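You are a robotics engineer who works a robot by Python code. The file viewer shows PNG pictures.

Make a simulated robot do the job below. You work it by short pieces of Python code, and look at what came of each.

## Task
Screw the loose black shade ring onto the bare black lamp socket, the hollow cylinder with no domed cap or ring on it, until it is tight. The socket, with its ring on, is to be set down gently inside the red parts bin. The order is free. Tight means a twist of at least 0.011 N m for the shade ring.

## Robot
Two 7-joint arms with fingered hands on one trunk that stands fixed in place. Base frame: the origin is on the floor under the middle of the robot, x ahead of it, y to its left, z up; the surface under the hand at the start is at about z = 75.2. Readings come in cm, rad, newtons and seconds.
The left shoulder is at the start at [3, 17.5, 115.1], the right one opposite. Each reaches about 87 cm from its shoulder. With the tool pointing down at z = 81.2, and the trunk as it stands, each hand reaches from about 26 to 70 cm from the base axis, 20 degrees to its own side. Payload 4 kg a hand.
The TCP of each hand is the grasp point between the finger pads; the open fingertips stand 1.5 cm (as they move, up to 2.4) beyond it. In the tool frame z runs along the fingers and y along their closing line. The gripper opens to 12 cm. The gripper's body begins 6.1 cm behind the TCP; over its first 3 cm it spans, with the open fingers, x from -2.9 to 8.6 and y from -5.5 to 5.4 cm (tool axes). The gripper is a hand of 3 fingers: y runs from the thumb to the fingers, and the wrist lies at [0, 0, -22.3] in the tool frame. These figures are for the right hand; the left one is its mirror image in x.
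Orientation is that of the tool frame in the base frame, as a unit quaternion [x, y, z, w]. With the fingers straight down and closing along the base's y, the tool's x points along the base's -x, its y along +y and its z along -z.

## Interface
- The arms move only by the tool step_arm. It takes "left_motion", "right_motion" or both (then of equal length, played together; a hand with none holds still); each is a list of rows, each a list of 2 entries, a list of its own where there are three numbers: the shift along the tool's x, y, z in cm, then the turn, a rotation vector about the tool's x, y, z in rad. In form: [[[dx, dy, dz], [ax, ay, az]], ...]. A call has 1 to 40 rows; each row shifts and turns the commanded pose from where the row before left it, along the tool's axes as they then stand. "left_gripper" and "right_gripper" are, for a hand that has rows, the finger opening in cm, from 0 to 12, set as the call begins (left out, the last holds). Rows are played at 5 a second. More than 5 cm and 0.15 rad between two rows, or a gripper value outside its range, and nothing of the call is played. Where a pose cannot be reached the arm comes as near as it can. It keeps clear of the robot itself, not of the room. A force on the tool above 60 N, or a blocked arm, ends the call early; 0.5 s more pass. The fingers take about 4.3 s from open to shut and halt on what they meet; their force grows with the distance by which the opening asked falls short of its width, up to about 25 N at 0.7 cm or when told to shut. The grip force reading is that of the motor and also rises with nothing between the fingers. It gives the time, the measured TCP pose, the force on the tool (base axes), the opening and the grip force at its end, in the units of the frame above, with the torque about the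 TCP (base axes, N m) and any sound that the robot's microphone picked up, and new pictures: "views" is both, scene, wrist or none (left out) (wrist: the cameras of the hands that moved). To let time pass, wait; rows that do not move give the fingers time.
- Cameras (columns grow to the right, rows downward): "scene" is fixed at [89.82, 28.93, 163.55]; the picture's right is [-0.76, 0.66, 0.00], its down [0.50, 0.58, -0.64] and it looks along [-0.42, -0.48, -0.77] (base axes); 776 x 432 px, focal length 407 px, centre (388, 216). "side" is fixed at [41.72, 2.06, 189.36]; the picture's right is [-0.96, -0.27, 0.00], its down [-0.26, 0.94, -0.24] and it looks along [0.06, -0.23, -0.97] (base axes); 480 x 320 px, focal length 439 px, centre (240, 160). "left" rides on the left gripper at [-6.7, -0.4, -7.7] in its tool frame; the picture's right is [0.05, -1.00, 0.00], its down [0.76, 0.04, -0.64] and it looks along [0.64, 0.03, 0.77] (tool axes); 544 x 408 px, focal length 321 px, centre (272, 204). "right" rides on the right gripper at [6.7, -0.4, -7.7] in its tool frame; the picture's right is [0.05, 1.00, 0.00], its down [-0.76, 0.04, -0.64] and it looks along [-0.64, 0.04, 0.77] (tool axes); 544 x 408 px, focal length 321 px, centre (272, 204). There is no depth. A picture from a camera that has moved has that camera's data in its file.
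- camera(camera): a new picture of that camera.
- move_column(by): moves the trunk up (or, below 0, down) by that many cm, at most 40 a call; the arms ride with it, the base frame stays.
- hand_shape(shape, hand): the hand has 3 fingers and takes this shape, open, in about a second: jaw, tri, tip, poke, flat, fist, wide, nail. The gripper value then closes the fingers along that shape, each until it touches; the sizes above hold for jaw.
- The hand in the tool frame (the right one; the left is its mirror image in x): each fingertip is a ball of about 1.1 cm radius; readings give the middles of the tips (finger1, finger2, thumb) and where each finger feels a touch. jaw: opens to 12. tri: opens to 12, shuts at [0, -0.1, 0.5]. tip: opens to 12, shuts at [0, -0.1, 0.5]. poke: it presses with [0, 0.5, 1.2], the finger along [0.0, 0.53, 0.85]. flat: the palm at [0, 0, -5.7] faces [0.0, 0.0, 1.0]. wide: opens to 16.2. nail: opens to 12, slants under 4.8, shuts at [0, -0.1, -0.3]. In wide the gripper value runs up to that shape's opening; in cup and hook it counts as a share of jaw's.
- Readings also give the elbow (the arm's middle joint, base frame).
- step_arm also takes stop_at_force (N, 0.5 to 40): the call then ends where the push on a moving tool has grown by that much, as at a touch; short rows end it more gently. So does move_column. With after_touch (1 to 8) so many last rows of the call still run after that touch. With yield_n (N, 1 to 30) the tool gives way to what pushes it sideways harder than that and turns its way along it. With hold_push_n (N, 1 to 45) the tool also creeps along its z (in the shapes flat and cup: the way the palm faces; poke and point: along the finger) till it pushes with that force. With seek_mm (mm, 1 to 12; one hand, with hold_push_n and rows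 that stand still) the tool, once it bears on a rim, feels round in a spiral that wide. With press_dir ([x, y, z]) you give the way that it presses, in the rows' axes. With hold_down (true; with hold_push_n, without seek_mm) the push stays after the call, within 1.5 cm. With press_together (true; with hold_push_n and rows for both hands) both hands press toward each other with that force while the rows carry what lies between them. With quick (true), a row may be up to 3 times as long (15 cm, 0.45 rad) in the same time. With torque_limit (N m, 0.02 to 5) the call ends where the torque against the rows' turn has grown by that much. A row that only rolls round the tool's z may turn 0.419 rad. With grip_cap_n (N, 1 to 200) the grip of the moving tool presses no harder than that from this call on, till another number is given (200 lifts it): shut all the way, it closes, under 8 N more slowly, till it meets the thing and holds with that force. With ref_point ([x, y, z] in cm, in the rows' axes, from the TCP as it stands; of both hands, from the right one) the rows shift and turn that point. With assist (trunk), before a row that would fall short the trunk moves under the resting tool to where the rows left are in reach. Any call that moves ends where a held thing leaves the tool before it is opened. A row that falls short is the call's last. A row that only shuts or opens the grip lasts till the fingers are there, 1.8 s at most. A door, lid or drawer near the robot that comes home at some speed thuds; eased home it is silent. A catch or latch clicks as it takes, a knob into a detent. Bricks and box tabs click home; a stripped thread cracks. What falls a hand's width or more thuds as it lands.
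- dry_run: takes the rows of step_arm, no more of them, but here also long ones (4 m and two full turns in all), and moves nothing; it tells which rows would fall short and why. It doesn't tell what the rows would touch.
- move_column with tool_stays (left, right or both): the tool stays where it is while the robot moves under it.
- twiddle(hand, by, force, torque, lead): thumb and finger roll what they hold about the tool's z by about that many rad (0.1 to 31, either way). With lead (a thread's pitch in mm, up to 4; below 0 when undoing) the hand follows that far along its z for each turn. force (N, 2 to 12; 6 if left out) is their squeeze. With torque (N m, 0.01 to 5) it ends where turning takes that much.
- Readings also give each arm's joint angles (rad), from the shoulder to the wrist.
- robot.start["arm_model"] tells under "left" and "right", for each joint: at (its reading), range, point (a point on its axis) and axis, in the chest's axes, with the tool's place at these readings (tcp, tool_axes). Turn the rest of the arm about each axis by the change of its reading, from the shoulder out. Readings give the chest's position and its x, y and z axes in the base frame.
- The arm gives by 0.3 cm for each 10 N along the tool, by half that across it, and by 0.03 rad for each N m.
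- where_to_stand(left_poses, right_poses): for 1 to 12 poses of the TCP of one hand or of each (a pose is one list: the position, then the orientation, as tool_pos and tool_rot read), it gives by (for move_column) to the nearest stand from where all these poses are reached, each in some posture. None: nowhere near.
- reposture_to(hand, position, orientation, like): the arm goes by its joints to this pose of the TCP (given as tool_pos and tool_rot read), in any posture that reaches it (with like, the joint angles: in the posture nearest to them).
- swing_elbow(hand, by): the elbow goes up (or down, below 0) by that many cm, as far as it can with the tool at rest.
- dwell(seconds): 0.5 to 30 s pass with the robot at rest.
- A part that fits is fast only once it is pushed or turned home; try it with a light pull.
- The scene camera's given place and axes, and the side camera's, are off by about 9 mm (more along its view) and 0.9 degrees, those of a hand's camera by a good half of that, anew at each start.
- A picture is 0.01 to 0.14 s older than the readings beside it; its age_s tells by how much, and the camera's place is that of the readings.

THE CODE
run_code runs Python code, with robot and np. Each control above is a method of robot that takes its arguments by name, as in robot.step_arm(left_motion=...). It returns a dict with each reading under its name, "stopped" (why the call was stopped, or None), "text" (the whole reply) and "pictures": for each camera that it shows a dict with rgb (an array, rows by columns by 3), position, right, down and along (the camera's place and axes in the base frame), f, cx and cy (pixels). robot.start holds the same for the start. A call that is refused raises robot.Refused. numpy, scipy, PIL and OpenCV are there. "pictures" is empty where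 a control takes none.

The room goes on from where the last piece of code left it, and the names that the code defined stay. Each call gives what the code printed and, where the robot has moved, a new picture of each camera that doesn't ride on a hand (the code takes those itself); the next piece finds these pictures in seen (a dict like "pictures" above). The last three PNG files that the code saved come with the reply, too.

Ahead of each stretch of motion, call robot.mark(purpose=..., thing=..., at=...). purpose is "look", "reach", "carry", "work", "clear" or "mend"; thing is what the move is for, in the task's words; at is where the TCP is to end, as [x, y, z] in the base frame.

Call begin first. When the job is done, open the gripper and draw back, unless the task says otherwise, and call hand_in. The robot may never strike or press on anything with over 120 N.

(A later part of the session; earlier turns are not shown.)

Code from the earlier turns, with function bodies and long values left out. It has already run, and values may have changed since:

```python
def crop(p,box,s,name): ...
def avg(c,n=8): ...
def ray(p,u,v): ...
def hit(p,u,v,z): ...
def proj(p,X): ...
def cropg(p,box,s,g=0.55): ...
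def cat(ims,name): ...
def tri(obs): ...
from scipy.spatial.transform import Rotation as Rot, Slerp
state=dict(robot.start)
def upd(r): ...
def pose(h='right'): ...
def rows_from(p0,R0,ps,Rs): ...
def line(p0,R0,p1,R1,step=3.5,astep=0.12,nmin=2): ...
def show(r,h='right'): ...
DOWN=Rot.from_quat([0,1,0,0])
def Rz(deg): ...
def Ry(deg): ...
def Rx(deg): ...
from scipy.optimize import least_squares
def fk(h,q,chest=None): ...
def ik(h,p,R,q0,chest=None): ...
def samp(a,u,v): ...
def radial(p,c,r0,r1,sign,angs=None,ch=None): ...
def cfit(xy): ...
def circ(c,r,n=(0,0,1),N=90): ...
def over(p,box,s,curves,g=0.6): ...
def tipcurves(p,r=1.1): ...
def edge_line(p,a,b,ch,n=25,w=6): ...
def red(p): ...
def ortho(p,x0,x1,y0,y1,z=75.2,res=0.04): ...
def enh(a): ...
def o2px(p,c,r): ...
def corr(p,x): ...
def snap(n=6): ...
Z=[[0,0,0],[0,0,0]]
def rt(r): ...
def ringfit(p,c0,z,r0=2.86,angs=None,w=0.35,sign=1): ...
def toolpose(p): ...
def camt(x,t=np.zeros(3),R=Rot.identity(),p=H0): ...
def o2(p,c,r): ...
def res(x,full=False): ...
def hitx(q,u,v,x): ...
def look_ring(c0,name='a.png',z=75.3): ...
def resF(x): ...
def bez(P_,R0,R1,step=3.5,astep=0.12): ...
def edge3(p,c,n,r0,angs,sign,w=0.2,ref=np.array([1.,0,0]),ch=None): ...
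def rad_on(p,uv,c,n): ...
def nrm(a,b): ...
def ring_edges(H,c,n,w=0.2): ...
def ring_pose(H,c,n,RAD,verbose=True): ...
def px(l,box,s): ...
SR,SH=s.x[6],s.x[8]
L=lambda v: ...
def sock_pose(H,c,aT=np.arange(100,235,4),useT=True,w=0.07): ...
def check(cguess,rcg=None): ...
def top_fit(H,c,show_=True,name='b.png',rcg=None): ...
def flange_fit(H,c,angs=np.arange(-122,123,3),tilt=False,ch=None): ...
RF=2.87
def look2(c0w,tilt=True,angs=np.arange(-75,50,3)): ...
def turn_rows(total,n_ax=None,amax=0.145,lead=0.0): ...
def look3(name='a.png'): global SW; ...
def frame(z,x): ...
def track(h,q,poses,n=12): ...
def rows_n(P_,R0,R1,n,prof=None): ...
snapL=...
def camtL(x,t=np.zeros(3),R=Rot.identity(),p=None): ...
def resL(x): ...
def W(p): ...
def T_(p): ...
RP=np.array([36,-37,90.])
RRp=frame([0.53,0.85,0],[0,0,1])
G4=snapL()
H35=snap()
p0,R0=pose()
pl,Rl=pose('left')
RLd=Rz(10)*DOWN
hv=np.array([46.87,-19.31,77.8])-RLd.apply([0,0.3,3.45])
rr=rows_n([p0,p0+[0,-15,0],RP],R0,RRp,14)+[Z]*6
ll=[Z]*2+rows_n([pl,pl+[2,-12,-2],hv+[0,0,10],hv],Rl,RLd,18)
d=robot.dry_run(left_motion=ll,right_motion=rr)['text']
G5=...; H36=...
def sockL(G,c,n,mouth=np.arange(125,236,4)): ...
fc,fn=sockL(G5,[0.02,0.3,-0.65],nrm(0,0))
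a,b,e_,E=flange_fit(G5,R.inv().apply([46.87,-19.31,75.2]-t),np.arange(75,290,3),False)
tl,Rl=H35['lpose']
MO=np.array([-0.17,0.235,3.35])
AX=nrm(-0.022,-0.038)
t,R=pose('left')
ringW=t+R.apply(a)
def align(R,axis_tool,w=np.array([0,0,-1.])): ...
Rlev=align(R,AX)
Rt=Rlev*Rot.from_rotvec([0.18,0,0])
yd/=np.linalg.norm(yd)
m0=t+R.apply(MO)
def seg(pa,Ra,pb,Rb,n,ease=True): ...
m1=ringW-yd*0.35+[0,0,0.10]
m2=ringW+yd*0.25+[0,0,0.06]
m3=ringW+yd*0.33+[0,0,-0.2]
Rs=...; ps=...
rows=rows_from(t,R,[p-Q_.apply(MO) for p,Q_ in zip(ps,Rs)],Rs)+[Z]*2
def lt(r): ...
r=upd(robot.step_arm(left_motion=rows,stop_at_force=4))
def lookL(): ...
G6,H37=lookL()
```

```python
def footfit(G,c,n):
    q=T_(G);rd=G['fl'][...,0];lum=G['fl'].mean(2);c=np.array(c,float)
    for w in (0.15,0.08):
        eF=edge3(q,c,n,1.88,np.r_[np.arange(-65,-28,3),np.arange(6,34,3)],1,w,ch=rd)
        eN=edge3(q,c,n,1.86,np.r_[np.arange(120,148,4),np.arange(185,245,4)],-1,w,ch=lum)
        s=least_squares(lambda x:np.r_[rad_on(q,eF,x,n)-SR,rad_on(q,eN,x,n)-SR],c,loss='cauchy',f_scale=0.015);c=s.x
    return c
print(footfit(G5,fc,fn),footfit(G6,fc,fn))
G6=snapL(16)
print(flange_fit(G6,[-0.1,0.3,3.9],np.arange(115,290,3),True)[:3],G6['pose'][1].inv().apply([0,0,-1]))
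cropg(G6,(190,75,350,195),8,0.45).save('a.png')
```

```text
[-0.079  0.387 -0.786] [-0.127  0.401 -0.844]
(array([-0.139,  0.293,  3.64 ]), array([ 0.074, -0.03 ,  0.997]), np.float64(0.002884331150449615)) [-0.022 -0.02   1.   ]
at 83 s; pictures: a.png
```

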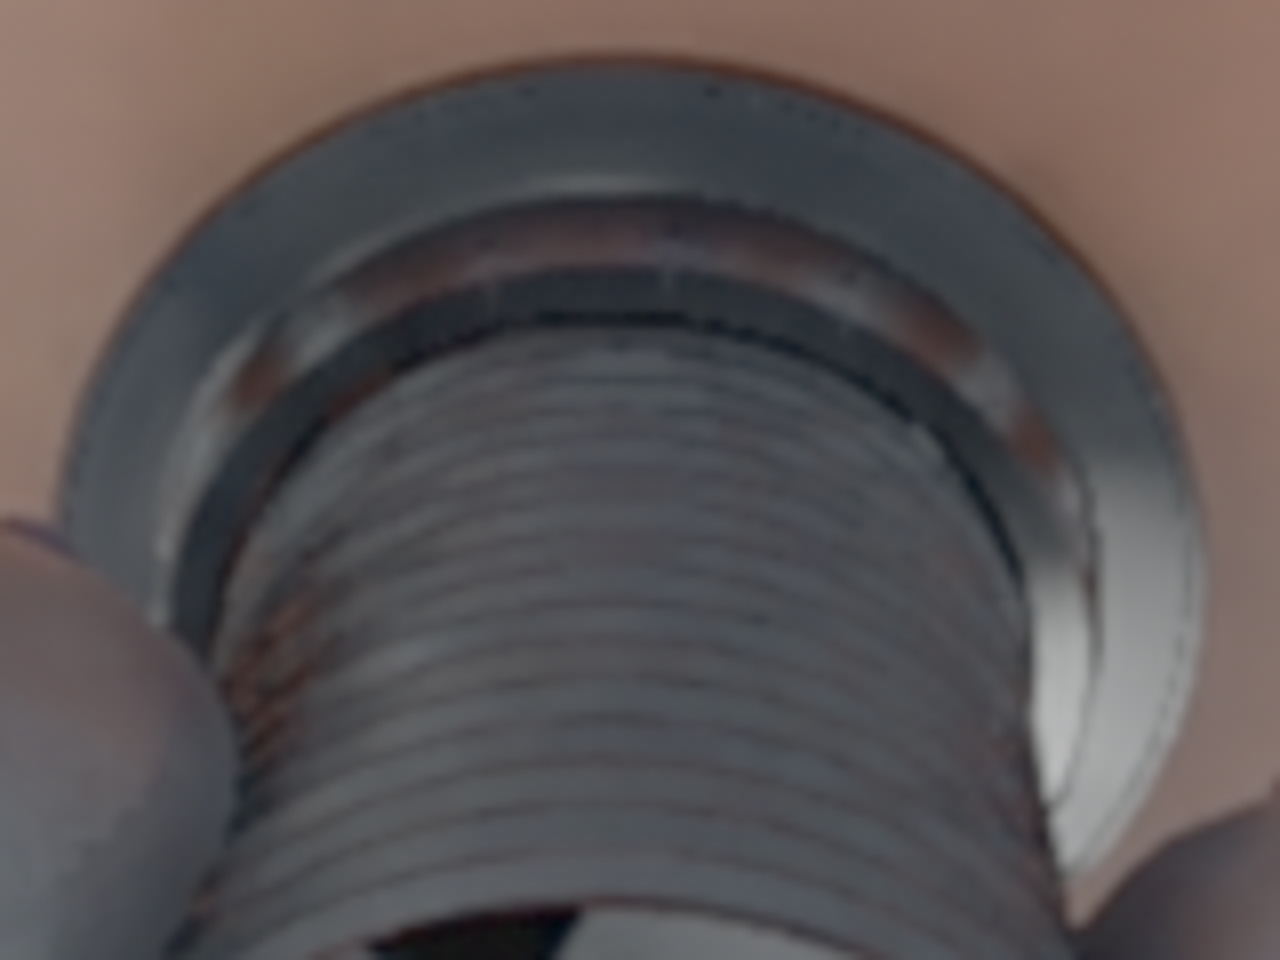

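```python
t,R=pose('left');NL=R.inv().apply([0,0,-1]);REFL=[-0.17,0.27,3.35]
robot.mark(purpose='work',thing='screw the shade ring onto the lamp socket',at=L(t-[0,0,0.2]))
r=upd(robot.step_arm(left_motion=turn_rows(1.38,NL)+[Z]*2,ref_point=REFL,hold_push_n=2.5,press_dir=L(NL)));lt(r)
G7,H38=lookL();print(footfit(G7,fc,fn))
print(flange_fit(G7,[-0.1,0.3,3.8],np.arange(115,290,3),True)[:3],G7['pose'][1].inv().apply([0,0,-1]))
cropg(G7,(190,75,350,195),8,0.45).save('b.png')
```

```text
t: 86.1
left_tool_pos: [46.47, -18.67, 78.97]
left_tool_rot: [0.567, 0.823, 0.014, -0.005]
left_wrist_force: [0.0, 0.3, 1.9]
left_mean force: [-0.12, 0.4, 2.76]
left_ft_torque: [-0.05, 0.06, 0.05]
left_grip_width: 2.93
left_grasp_force: 7.7
left_shape: jaw
left_fingertips: [[-1.55, 2.78, 0.49], [1.55, 2.55, 0.43], [-0.01, -2.51, 0.19]]
left_touch: [[-1.08, 1.87, 0.45], [1.04, 1.77, 0.41], [-0.15, -1.55, 0.38]]
left_joint angles: [-0.819, 1.546, -0.389, 1.089, 0.155, 0.778, 0.993]
left_elbow: [26.55, -5.47, 120.72]
left joints allow a turn about the tool's z of: [4.538, -2.443]
ring [-0.111  0.297  3.881] 0.0026 world [ 46.817 -18.557  75.093] gap -0.071 lat [0.072 0.071 0.003] mouth z 75.62 yaw -69.1
[ 0.041  0.34  -0.696]
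(array([-0.112,  0.295,  3.896]), array([-0.03 , -0.022,  0.999]), np.float64(0.002976247526608411)) [-0.024 -0.017  1.   ]
at 86 s; pictures: scene, side, a.png, b.png
```

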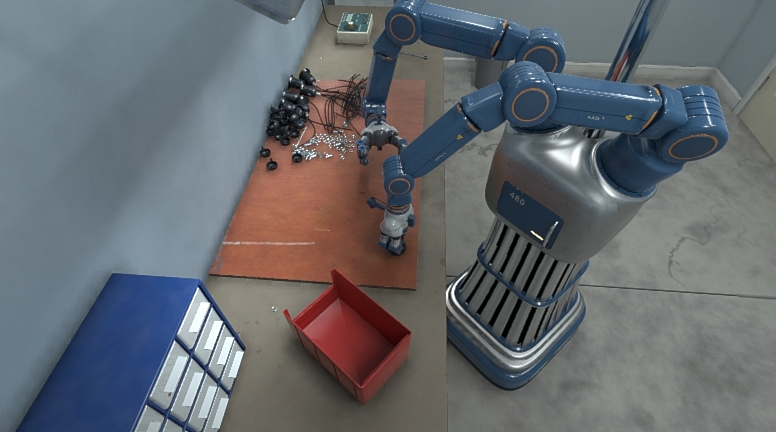

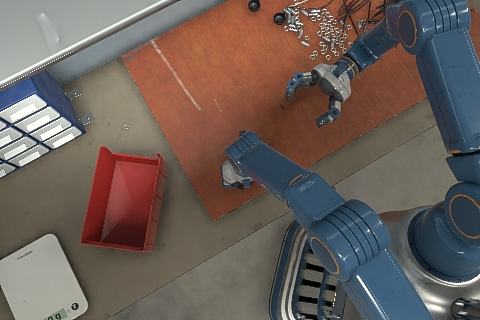

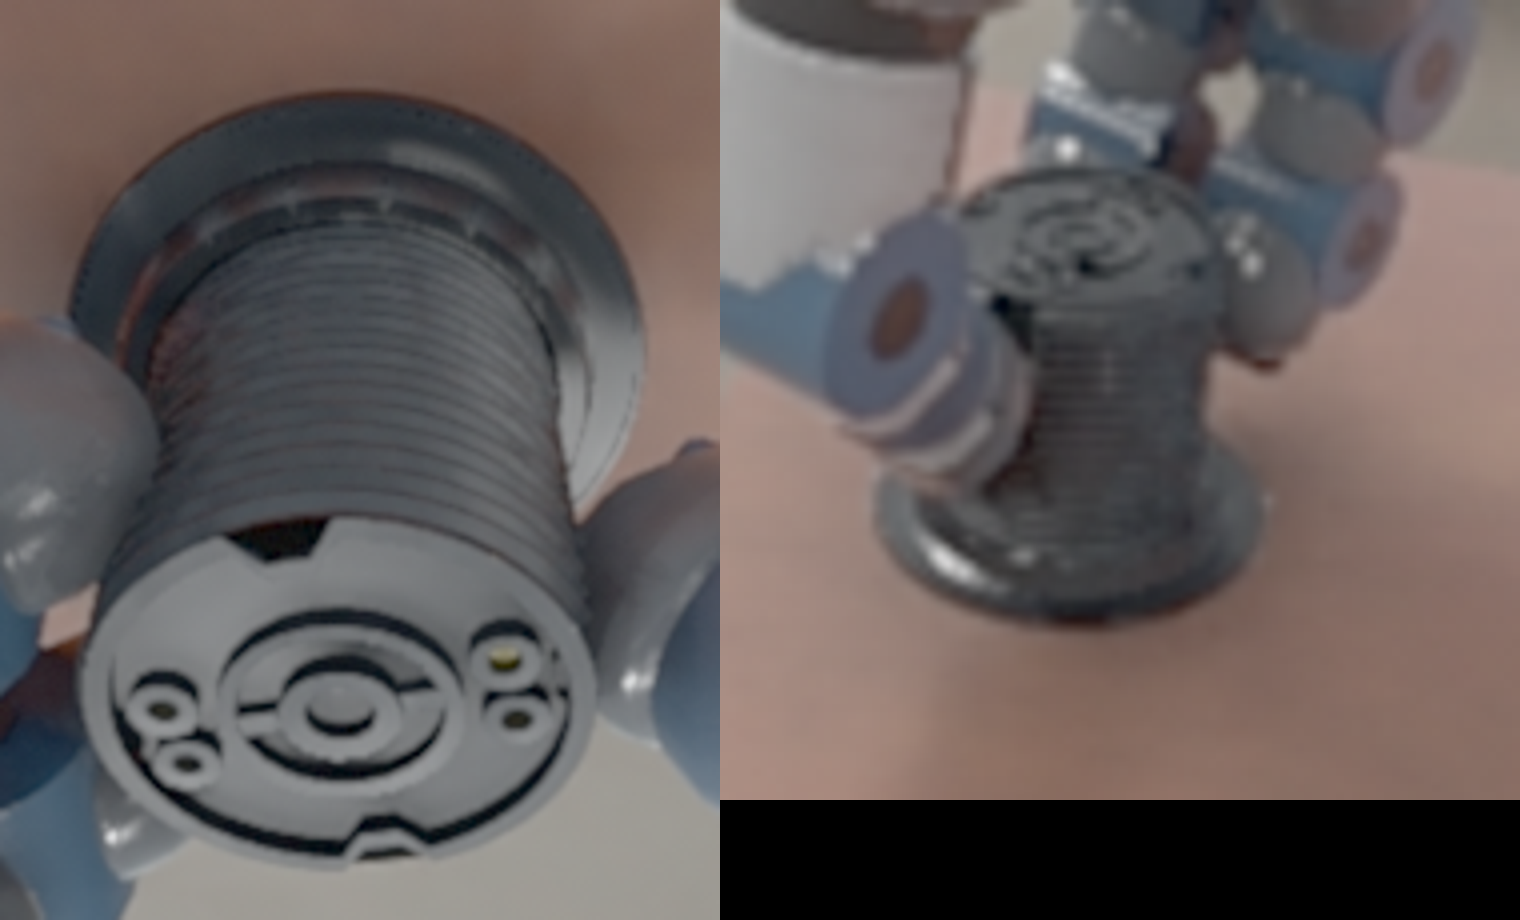

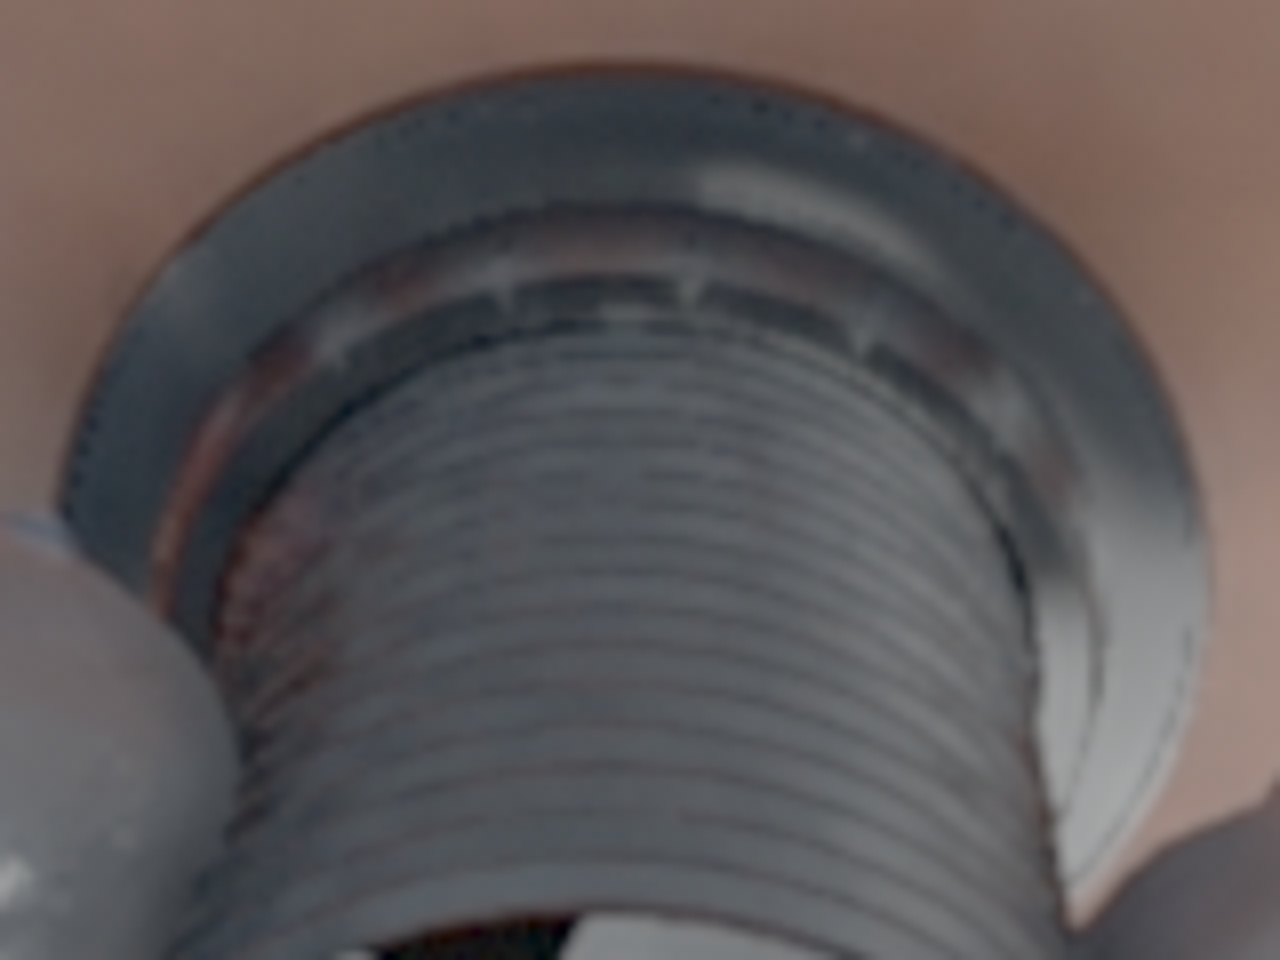

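```python
r=upd(robot.step_arm(left_motion=turn_rows(2.16,NL)+[Z]*2,ref_point=REFL,hold_push_n=2.5,press_dir=L(NL)));lt(r)
G8,H39=lookL();print(footfit(G8,fc,fn))
print(flange_fit(G8,[-0.1,0.3,3.8],np.arange(115,290,3),True)[:3],G8['pose'][1].inv().apply([0,0,-1]))
cat([cropg(G,(240,75,300,200),8,0.45) for G in (G6,G7,G8)],'b.png')
```

```text
t: 90.3
left_tool_pos: [47.06, -18.31, 78.92]
left_tool_rot: [0.994, -0.113, 0.008, 0.01]
left_wrist_force: [0.1, -0.4, 1.8]
left_mean force: [0.06, -0.4, 2.56]
left_ft_torque: [0.06, 0.01, 0.01]
left_grip_width: 2.95
left_grasp_force: 8.4
left_shape: jaw
left_fingertips: [[-1.55, 2.78, 0.49], [1.55, 2.55, 0.43], [-0.01, -2.51, 0.19]]
left_touch: [[-1.1, 2.02, 0.4], [0.91, 1.94, 0.42], [-0.12, -1.6, 0.23]]
left_joint angles: [-0.55, 1.48, 0.051, 1.134, -0.501, 0.757, -0.834]
left_elbow: [31.26, 0.73, 120.77]
left joints allow a turn about the tool's z of: [2.443, -4.538]
ring [-0.099  0.315  3.773] 0.0048 world [ 46.944 -18.677  75.152] gap -0.18 lat [0.079 0.088 0.003] mouth z 75.57 yaw 167.0
[-0.22   0.426 -0.97 ]
(array([-0.087,  0.319,  3.738]), array([ 0.009, -0.013,  1.   ]), np.float64(0.0012296607452317865)) [-0.018 -0.018  1.   ]
at 90 s; pictures: scene, side, a.png, b.png
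```

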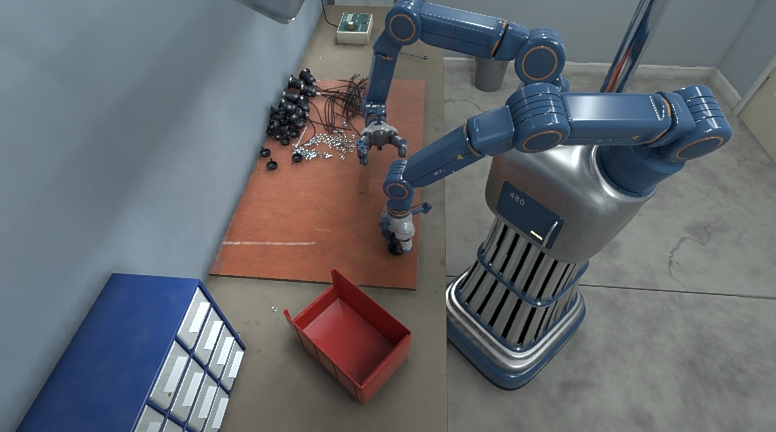

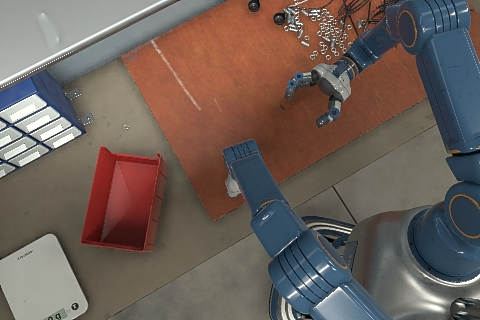

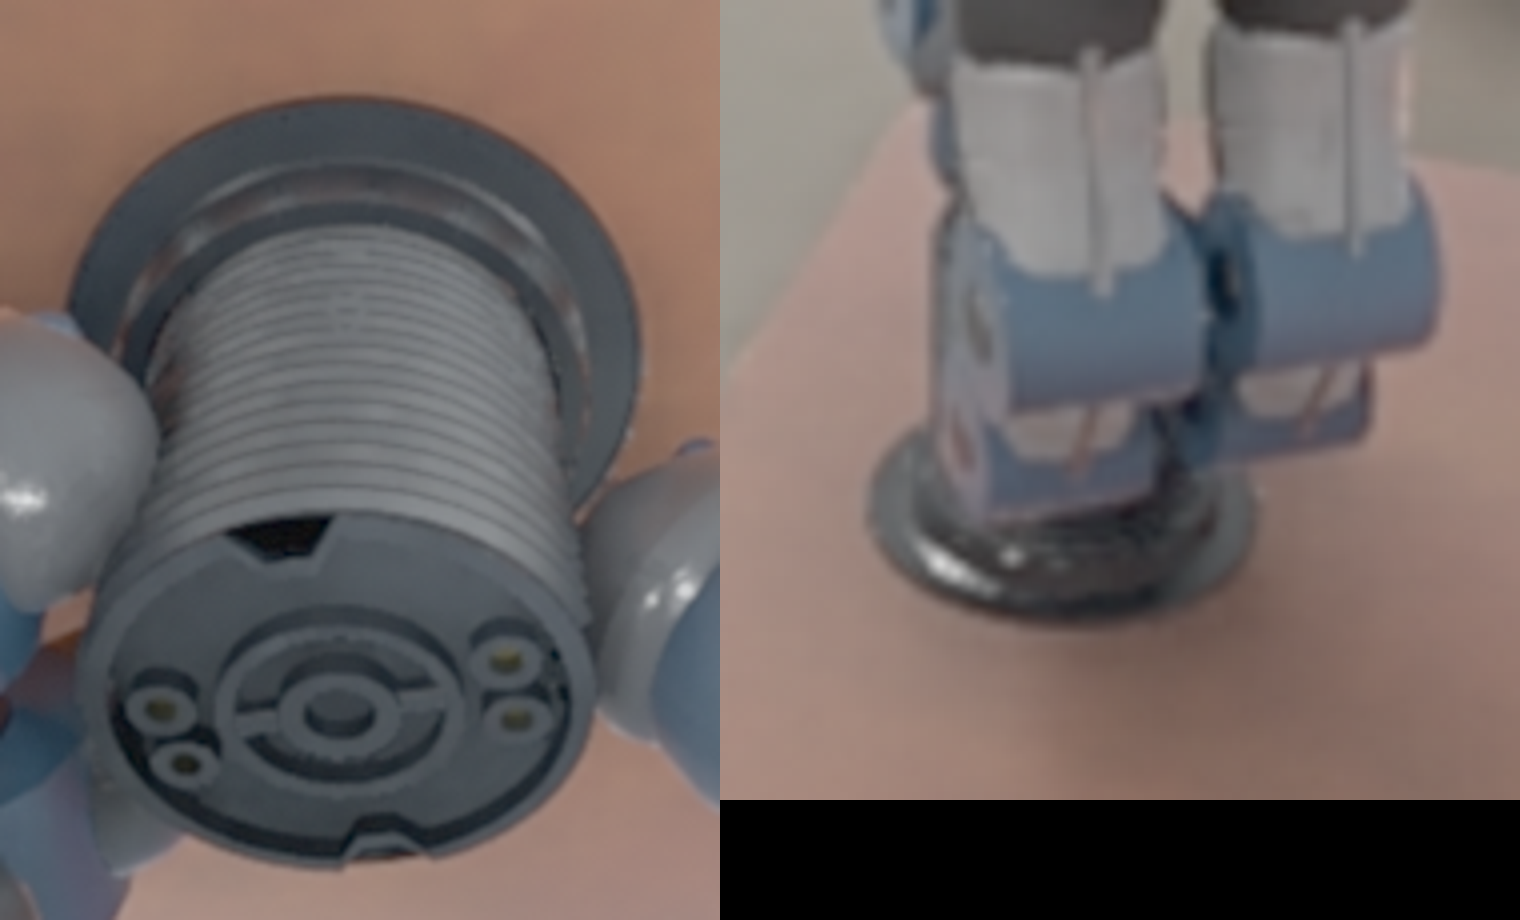

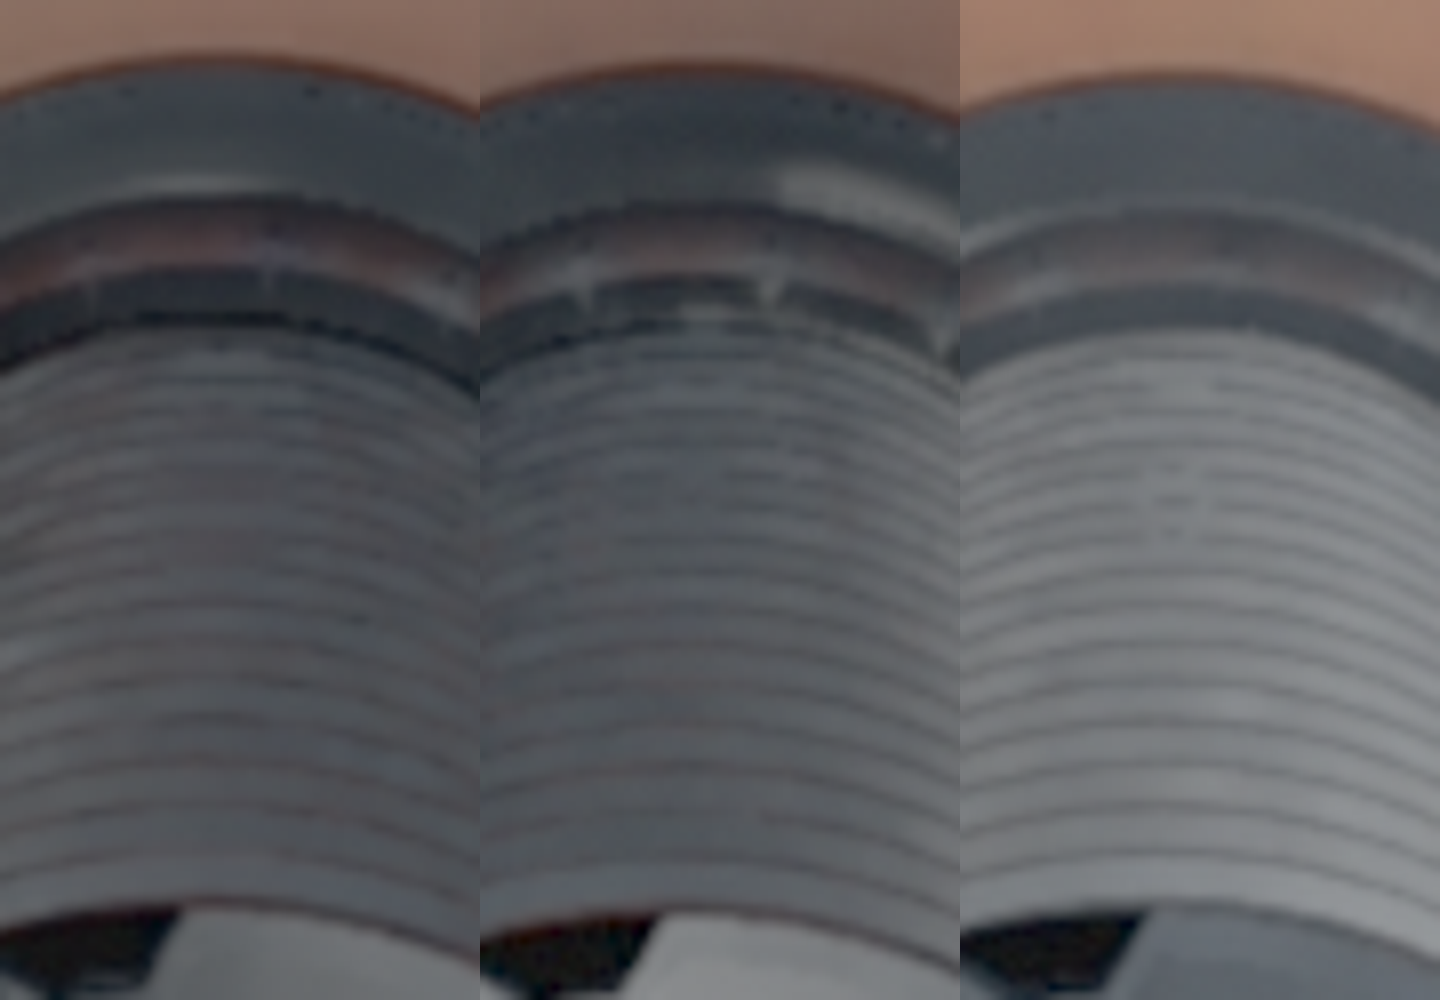

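```python
r=upd(robot.step_arm(left_motion=turn_rows(2.25,NL)+[Z]*2,ref_point=REFL,hold_push_n=2,press_dir=L(NL),torque_limit=0.04));lt(r)
G9,H40=lookL()
print(flange_fit(G9,[-0.1,0.3,3.7],np.arange(115,290,3),True)[:3],G9['pose'][1].inv().apply([0,0,-1]))
cat([cropg(G,(240,75,300,200),8,0.45) for G in (G7,G8,G9)],'b.png')
```

```text
t: 94.6
left_tool_pos: [46.93, -19.12, 78.78]
left_tool_rot: [-0.332, 0.943, 0.006, -0.012]
left_wrist_force: [1.0, 0.4, 3.1]
left_mean force: [0.13, 0.54, 1.54]
left_ft_torque: [-0.03, -0.04, 0.01]
left_grip_width: 2.99
left_grasp_force: 7.9
left_shape: jaw
left_fingertips: [[-1.49, 2.71, 0.46], [1.55, 2.55, 0.43], [-0.01, -2.51, 0.19]]
left_touch: [[-1.04, 2.05, 0.36], [0.87, 1.9, 0.43], [-0.06, -1.57, 0.31]]
left_joint angles: [-0.365, 1.58, 0.433, 1.026, -0.941, 0.995, -2.916]
left_elbow: [33.65, 3.82, 116.37]
left joints allow a turn about the tool's z of: [0.175, -6.283]
ring [-0.111  0.29   3.668] 0.0031 world [ 46.737 -18.812  75.117] gap -0.285 lat [0.065 0.062 0.002] mouth z 75.43 yaw 38.8
(array([-0.107,  0.29 ,  3.673]), array([-0.016, -0.024,  1.   ]), np.float64(0.002918529020593308)) [-0.019 -0.019  1.   ]
at 95 s; pictures: scene, side, a.png, b.png
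```

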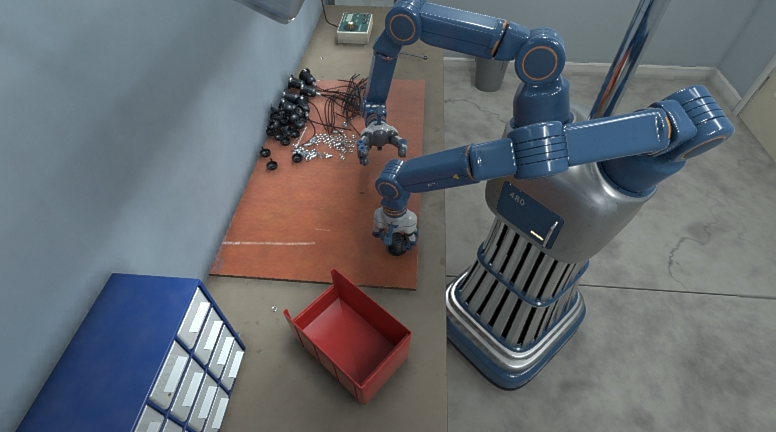

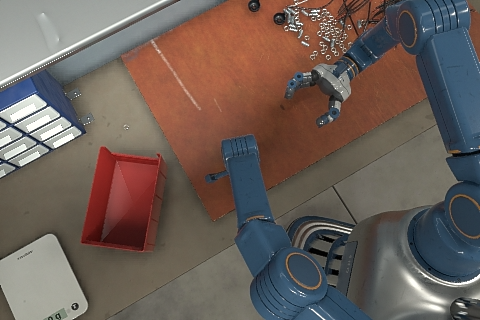

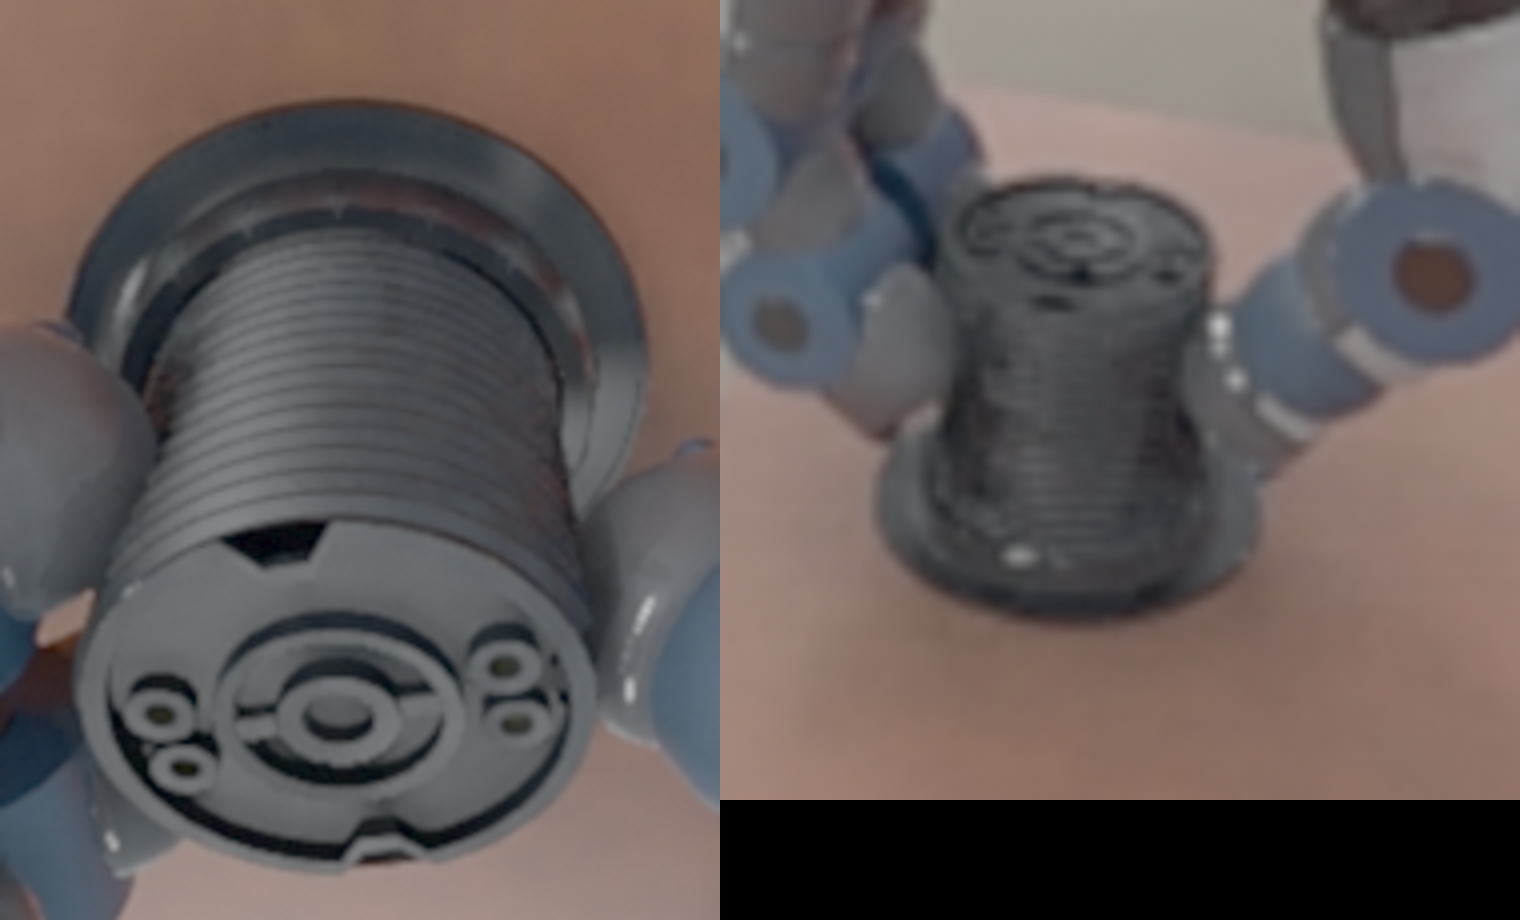

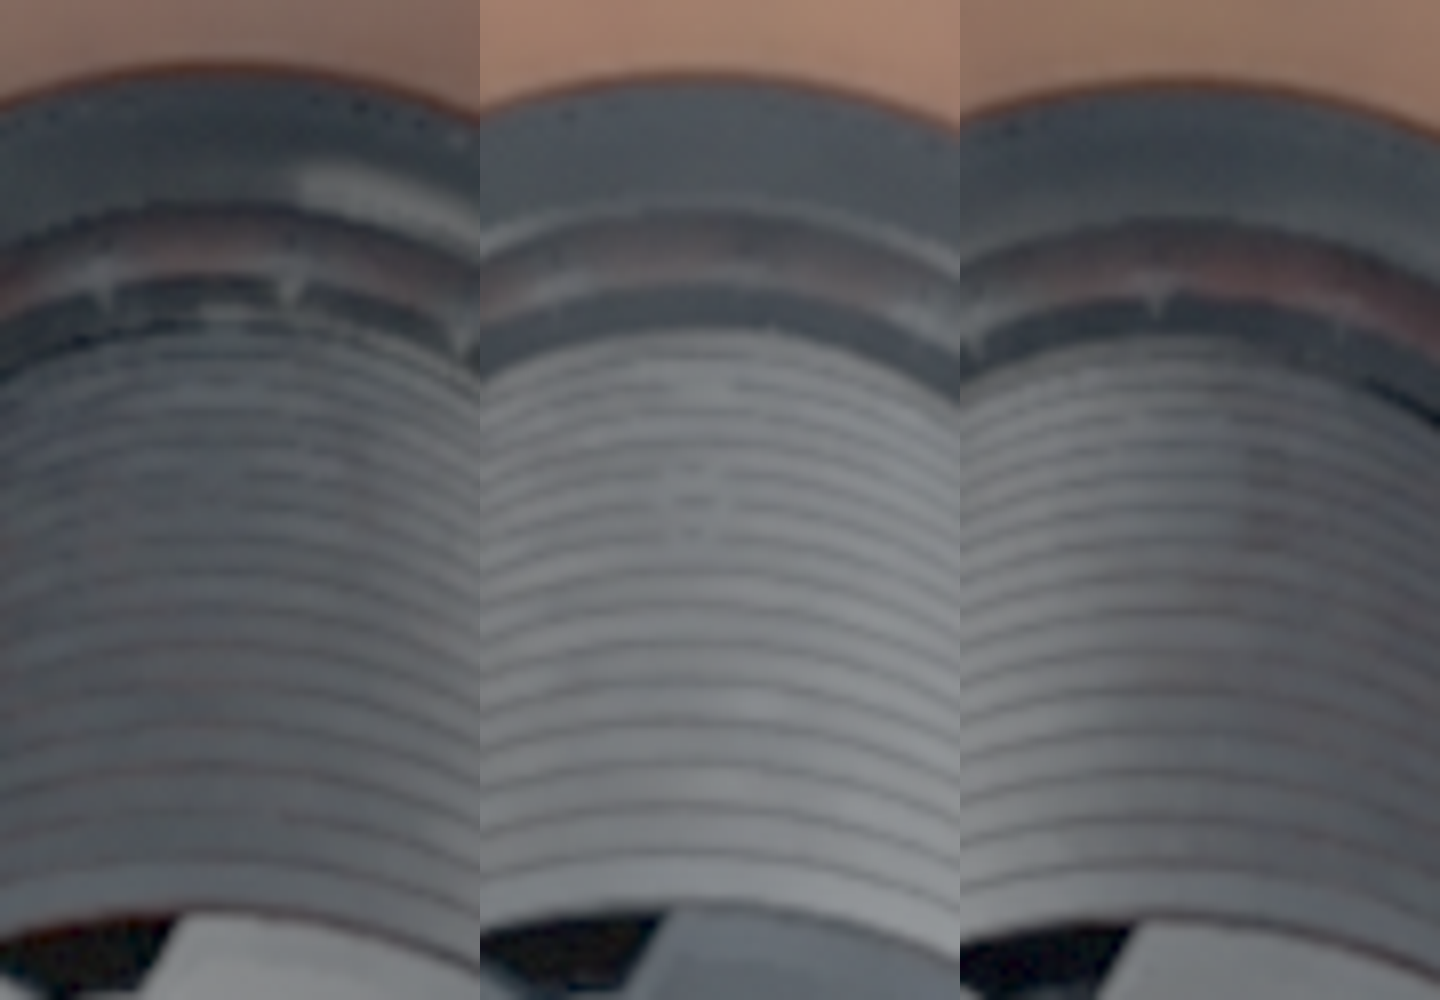

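```python
t,R=pose('left');REFL=np.array([-0.11,0.30,3.6]);NL=nrm(-0.019,-0.021)
c0=t+R.apply(REFL)
ps=[t+[0,0,0.3],t+[0,0,0.8]];Rs=[R,R*Rot.from_rotvec([0,0,-0.08])]
rows=rows_from(t,R,ps,Rs);Rc=Rs[-1]
for a_ in [0.2,0.33]+[0.41]*11+[0.3,0.2]:
    rows.append([[0,0,0],[0,0,-a_]]);Rc=Rc*Rot.from_rotvec([0,0,-a_])
Re=align(Rc*Rot.from_rotvec([0,0,-0.15]),NL);pe=c0-Re.apply(REFL)+[0,0,0.3]
x,y=seg(ps[-1],Rc,pe,Re,2);rows+=rows_from(ps[-1],Rc,x,y)
d=robot.dry_run(left_motion=rows)['text'];print(d)
robot.mark(purpose='work',thing='screw the shade ring onto the lamp socket',at=L(pe-[0,0,0.5]))
if d.startswith('every'):
    r=upd(robot.step_arm(left_motion=rows));lt(r)
    G10,H41=lookL()
    print(flange_fit(G10,[-0.1,0.3,3.7],np.arange(115,290,3),True)[:3],G10['pose'][1].inv().apply([0,0,-1]))
    cat([cropg(G,(240,75,300,200),8,0.45) for G in (G8,G9,G10)],'b.png')
```

```text
every row is in reach
left fingertips at the last pose, as now bent (base frame): [[47.7, -16.2, 78.7], [44.8, -16.9, 78.7], [47.1, -21.6, 78.7]]
t: 98.8
left_tool_pos: [46.71, -19.05, 79.1]
left_tool_rot: [-0.077, 0.997, 0.01, -0.01]
left_wrist_force: [-0.1, 0.0, -0.2]
left_ft_torque: [-0.02, 0.0, -0.01]
left_grip_width: 2.95
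left_grasp_force: 8.1
left_shape: jaw
left_fingertips: [[-1.49, 2.71, 0.46], [1.55, 2.55, 0.43], [-0.01, -2.51, 0.19]]
left_touch: [[-1.11, 2.03, 0.38], [0.93, 1.77, 0.46], [-0.17, -1.59, 0.25]]
left_joint angles: [-0.887, 1.613, -0.574, 1.028, 0.457, 0.869, 2.192]
left_elbow: [25.6, -6.98, 119.06]
left joints allow a turn about the tool's z of: [5.934, -1.047]
ring [-0.109  0.35   3.686] 0.0048 world [ 46.685 -18.62   75.421] gap -0.268 lat [0.067 0.122 0.004] mouth z 75.75 yaw 8.8
(array([-0.136,  0.349,  3.366]), array([ 0.075, -0.014,  0.997]), np.float64(0.0031432733487966047)) [-0.018 -0.021  1.   ]
at 99 s; pictures: scene, side, a.png, b.png
```

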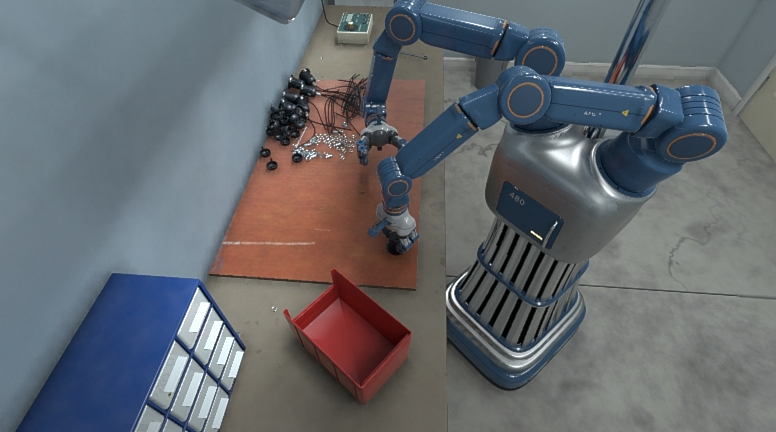

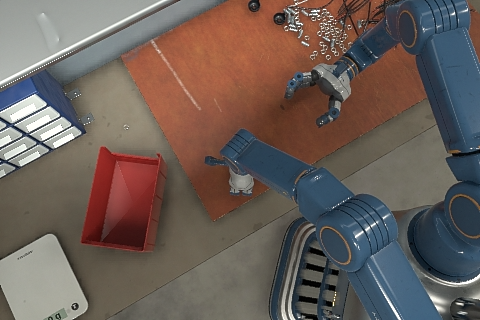

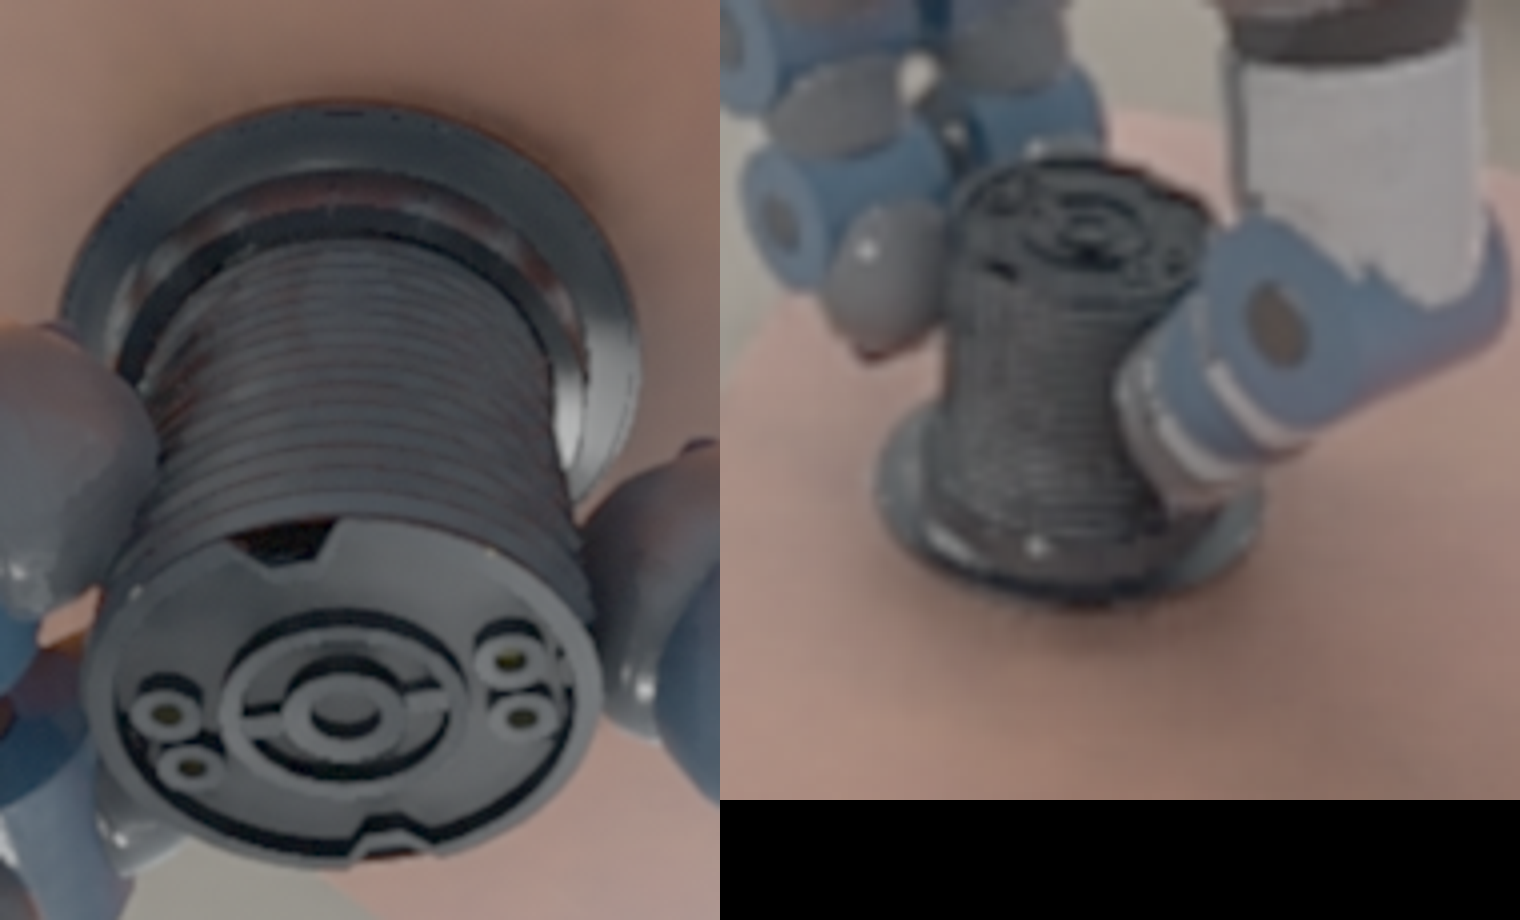

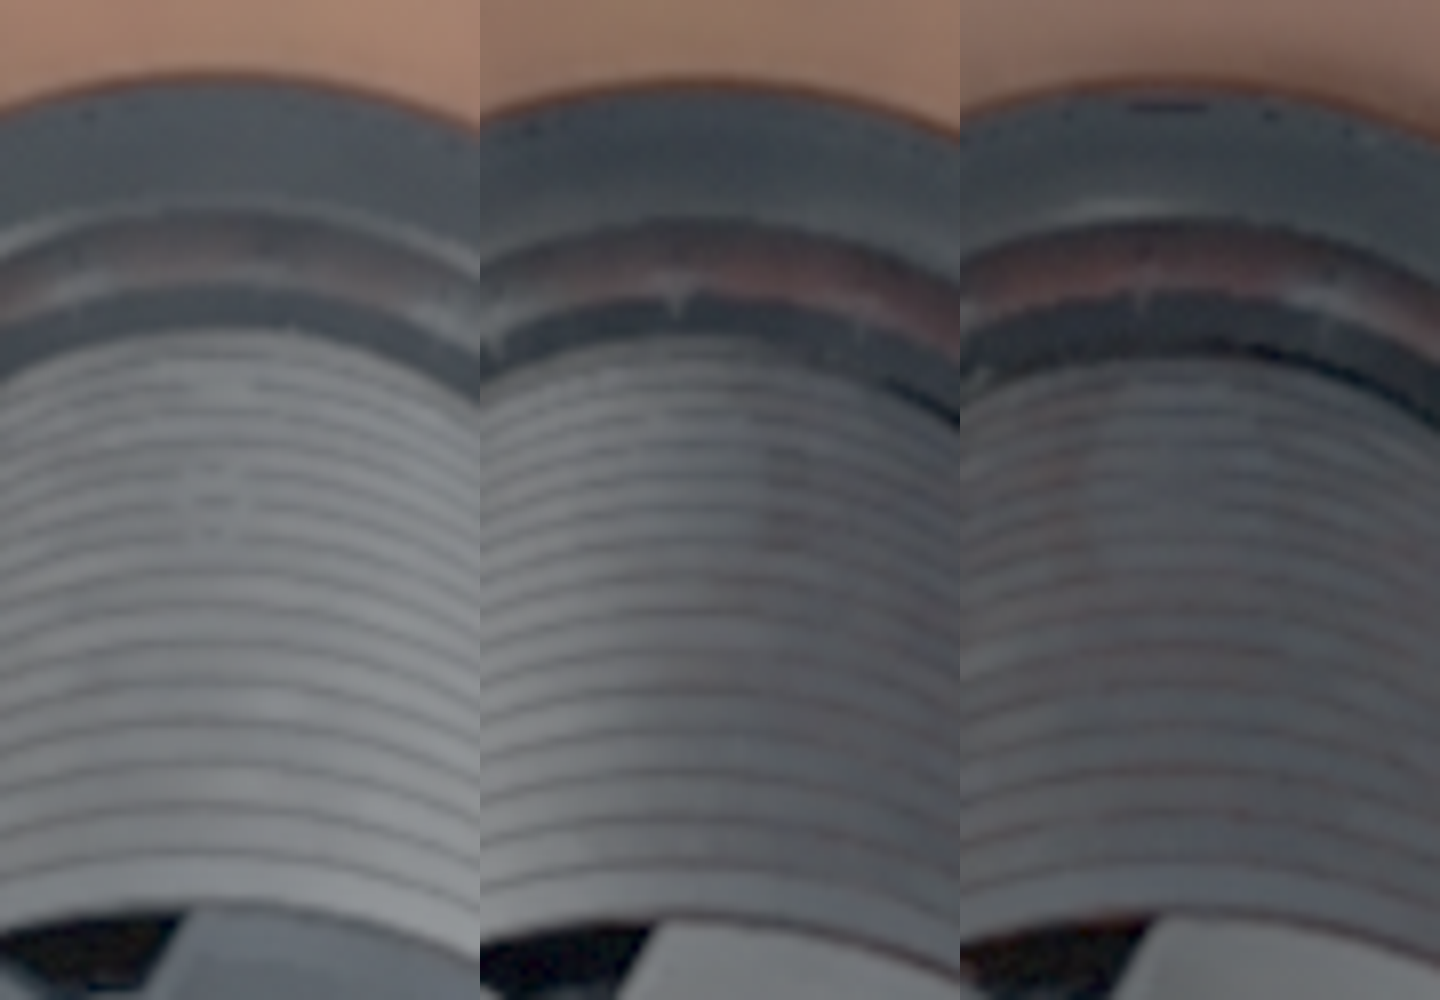

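```python
REFL=[-0.11,0.33,3.6]
r=upd(robot.step_arm(left_motion=[[L(NL*0.2),[0,0,0]],[L(NL*0.08),[0,0,0]],Z]+turn_rows(2.97,NL)+[Z],ref_point=REFL,hold_push_n=2.2,press_dir=L(NL),torque_limit=0.04));lt(r)
G11,H42=lookL()
cat([cropg(G,(240,75,300,200),8,0.45) for G in (G9,G10,G11)],'b.png')
```

```text
t: 104.4
left_tool_pos: [46.57, -18.34, 78.6]
left_tool_rot: [0.986, 0.165, 0.01, 0.007]
left_wrist_force: [-0.3, 0.1, 1.4]
left_ft_torque: [-0.01, 0.05, -0.01]
left_grip_width: 2.93
left_grasp_force: 7.8
left_shape: jaw
left_fingertips: [[-1.46, 2.7, 0.53], [1.55, 2.55, 0.43], [-0.01, -2.51, 0.19]]
left_touch: [[-1.12, 2.04, 0.47], [0.97, 1.84, 0.36], [-0.06, -1.61, 0.27]]
left_joint angles: [-0.593, 1.48, -0.014, 1.148, -0.424, 0.733, -0.304]
left_elbow: [30.75, -0.28, 121.0]
left joints allow a turn about the tool's z of: [2.967, -4.014]
ring [-0.11   0.299  3.518] 0.0048 world [ 46.641 -18.696  75.086] gap -0.434 lat [0.063 0.067 0.002] mouth z 75.25 yaw -161.0
at 104 s; pictures: scene, side, a.png, b.png
```

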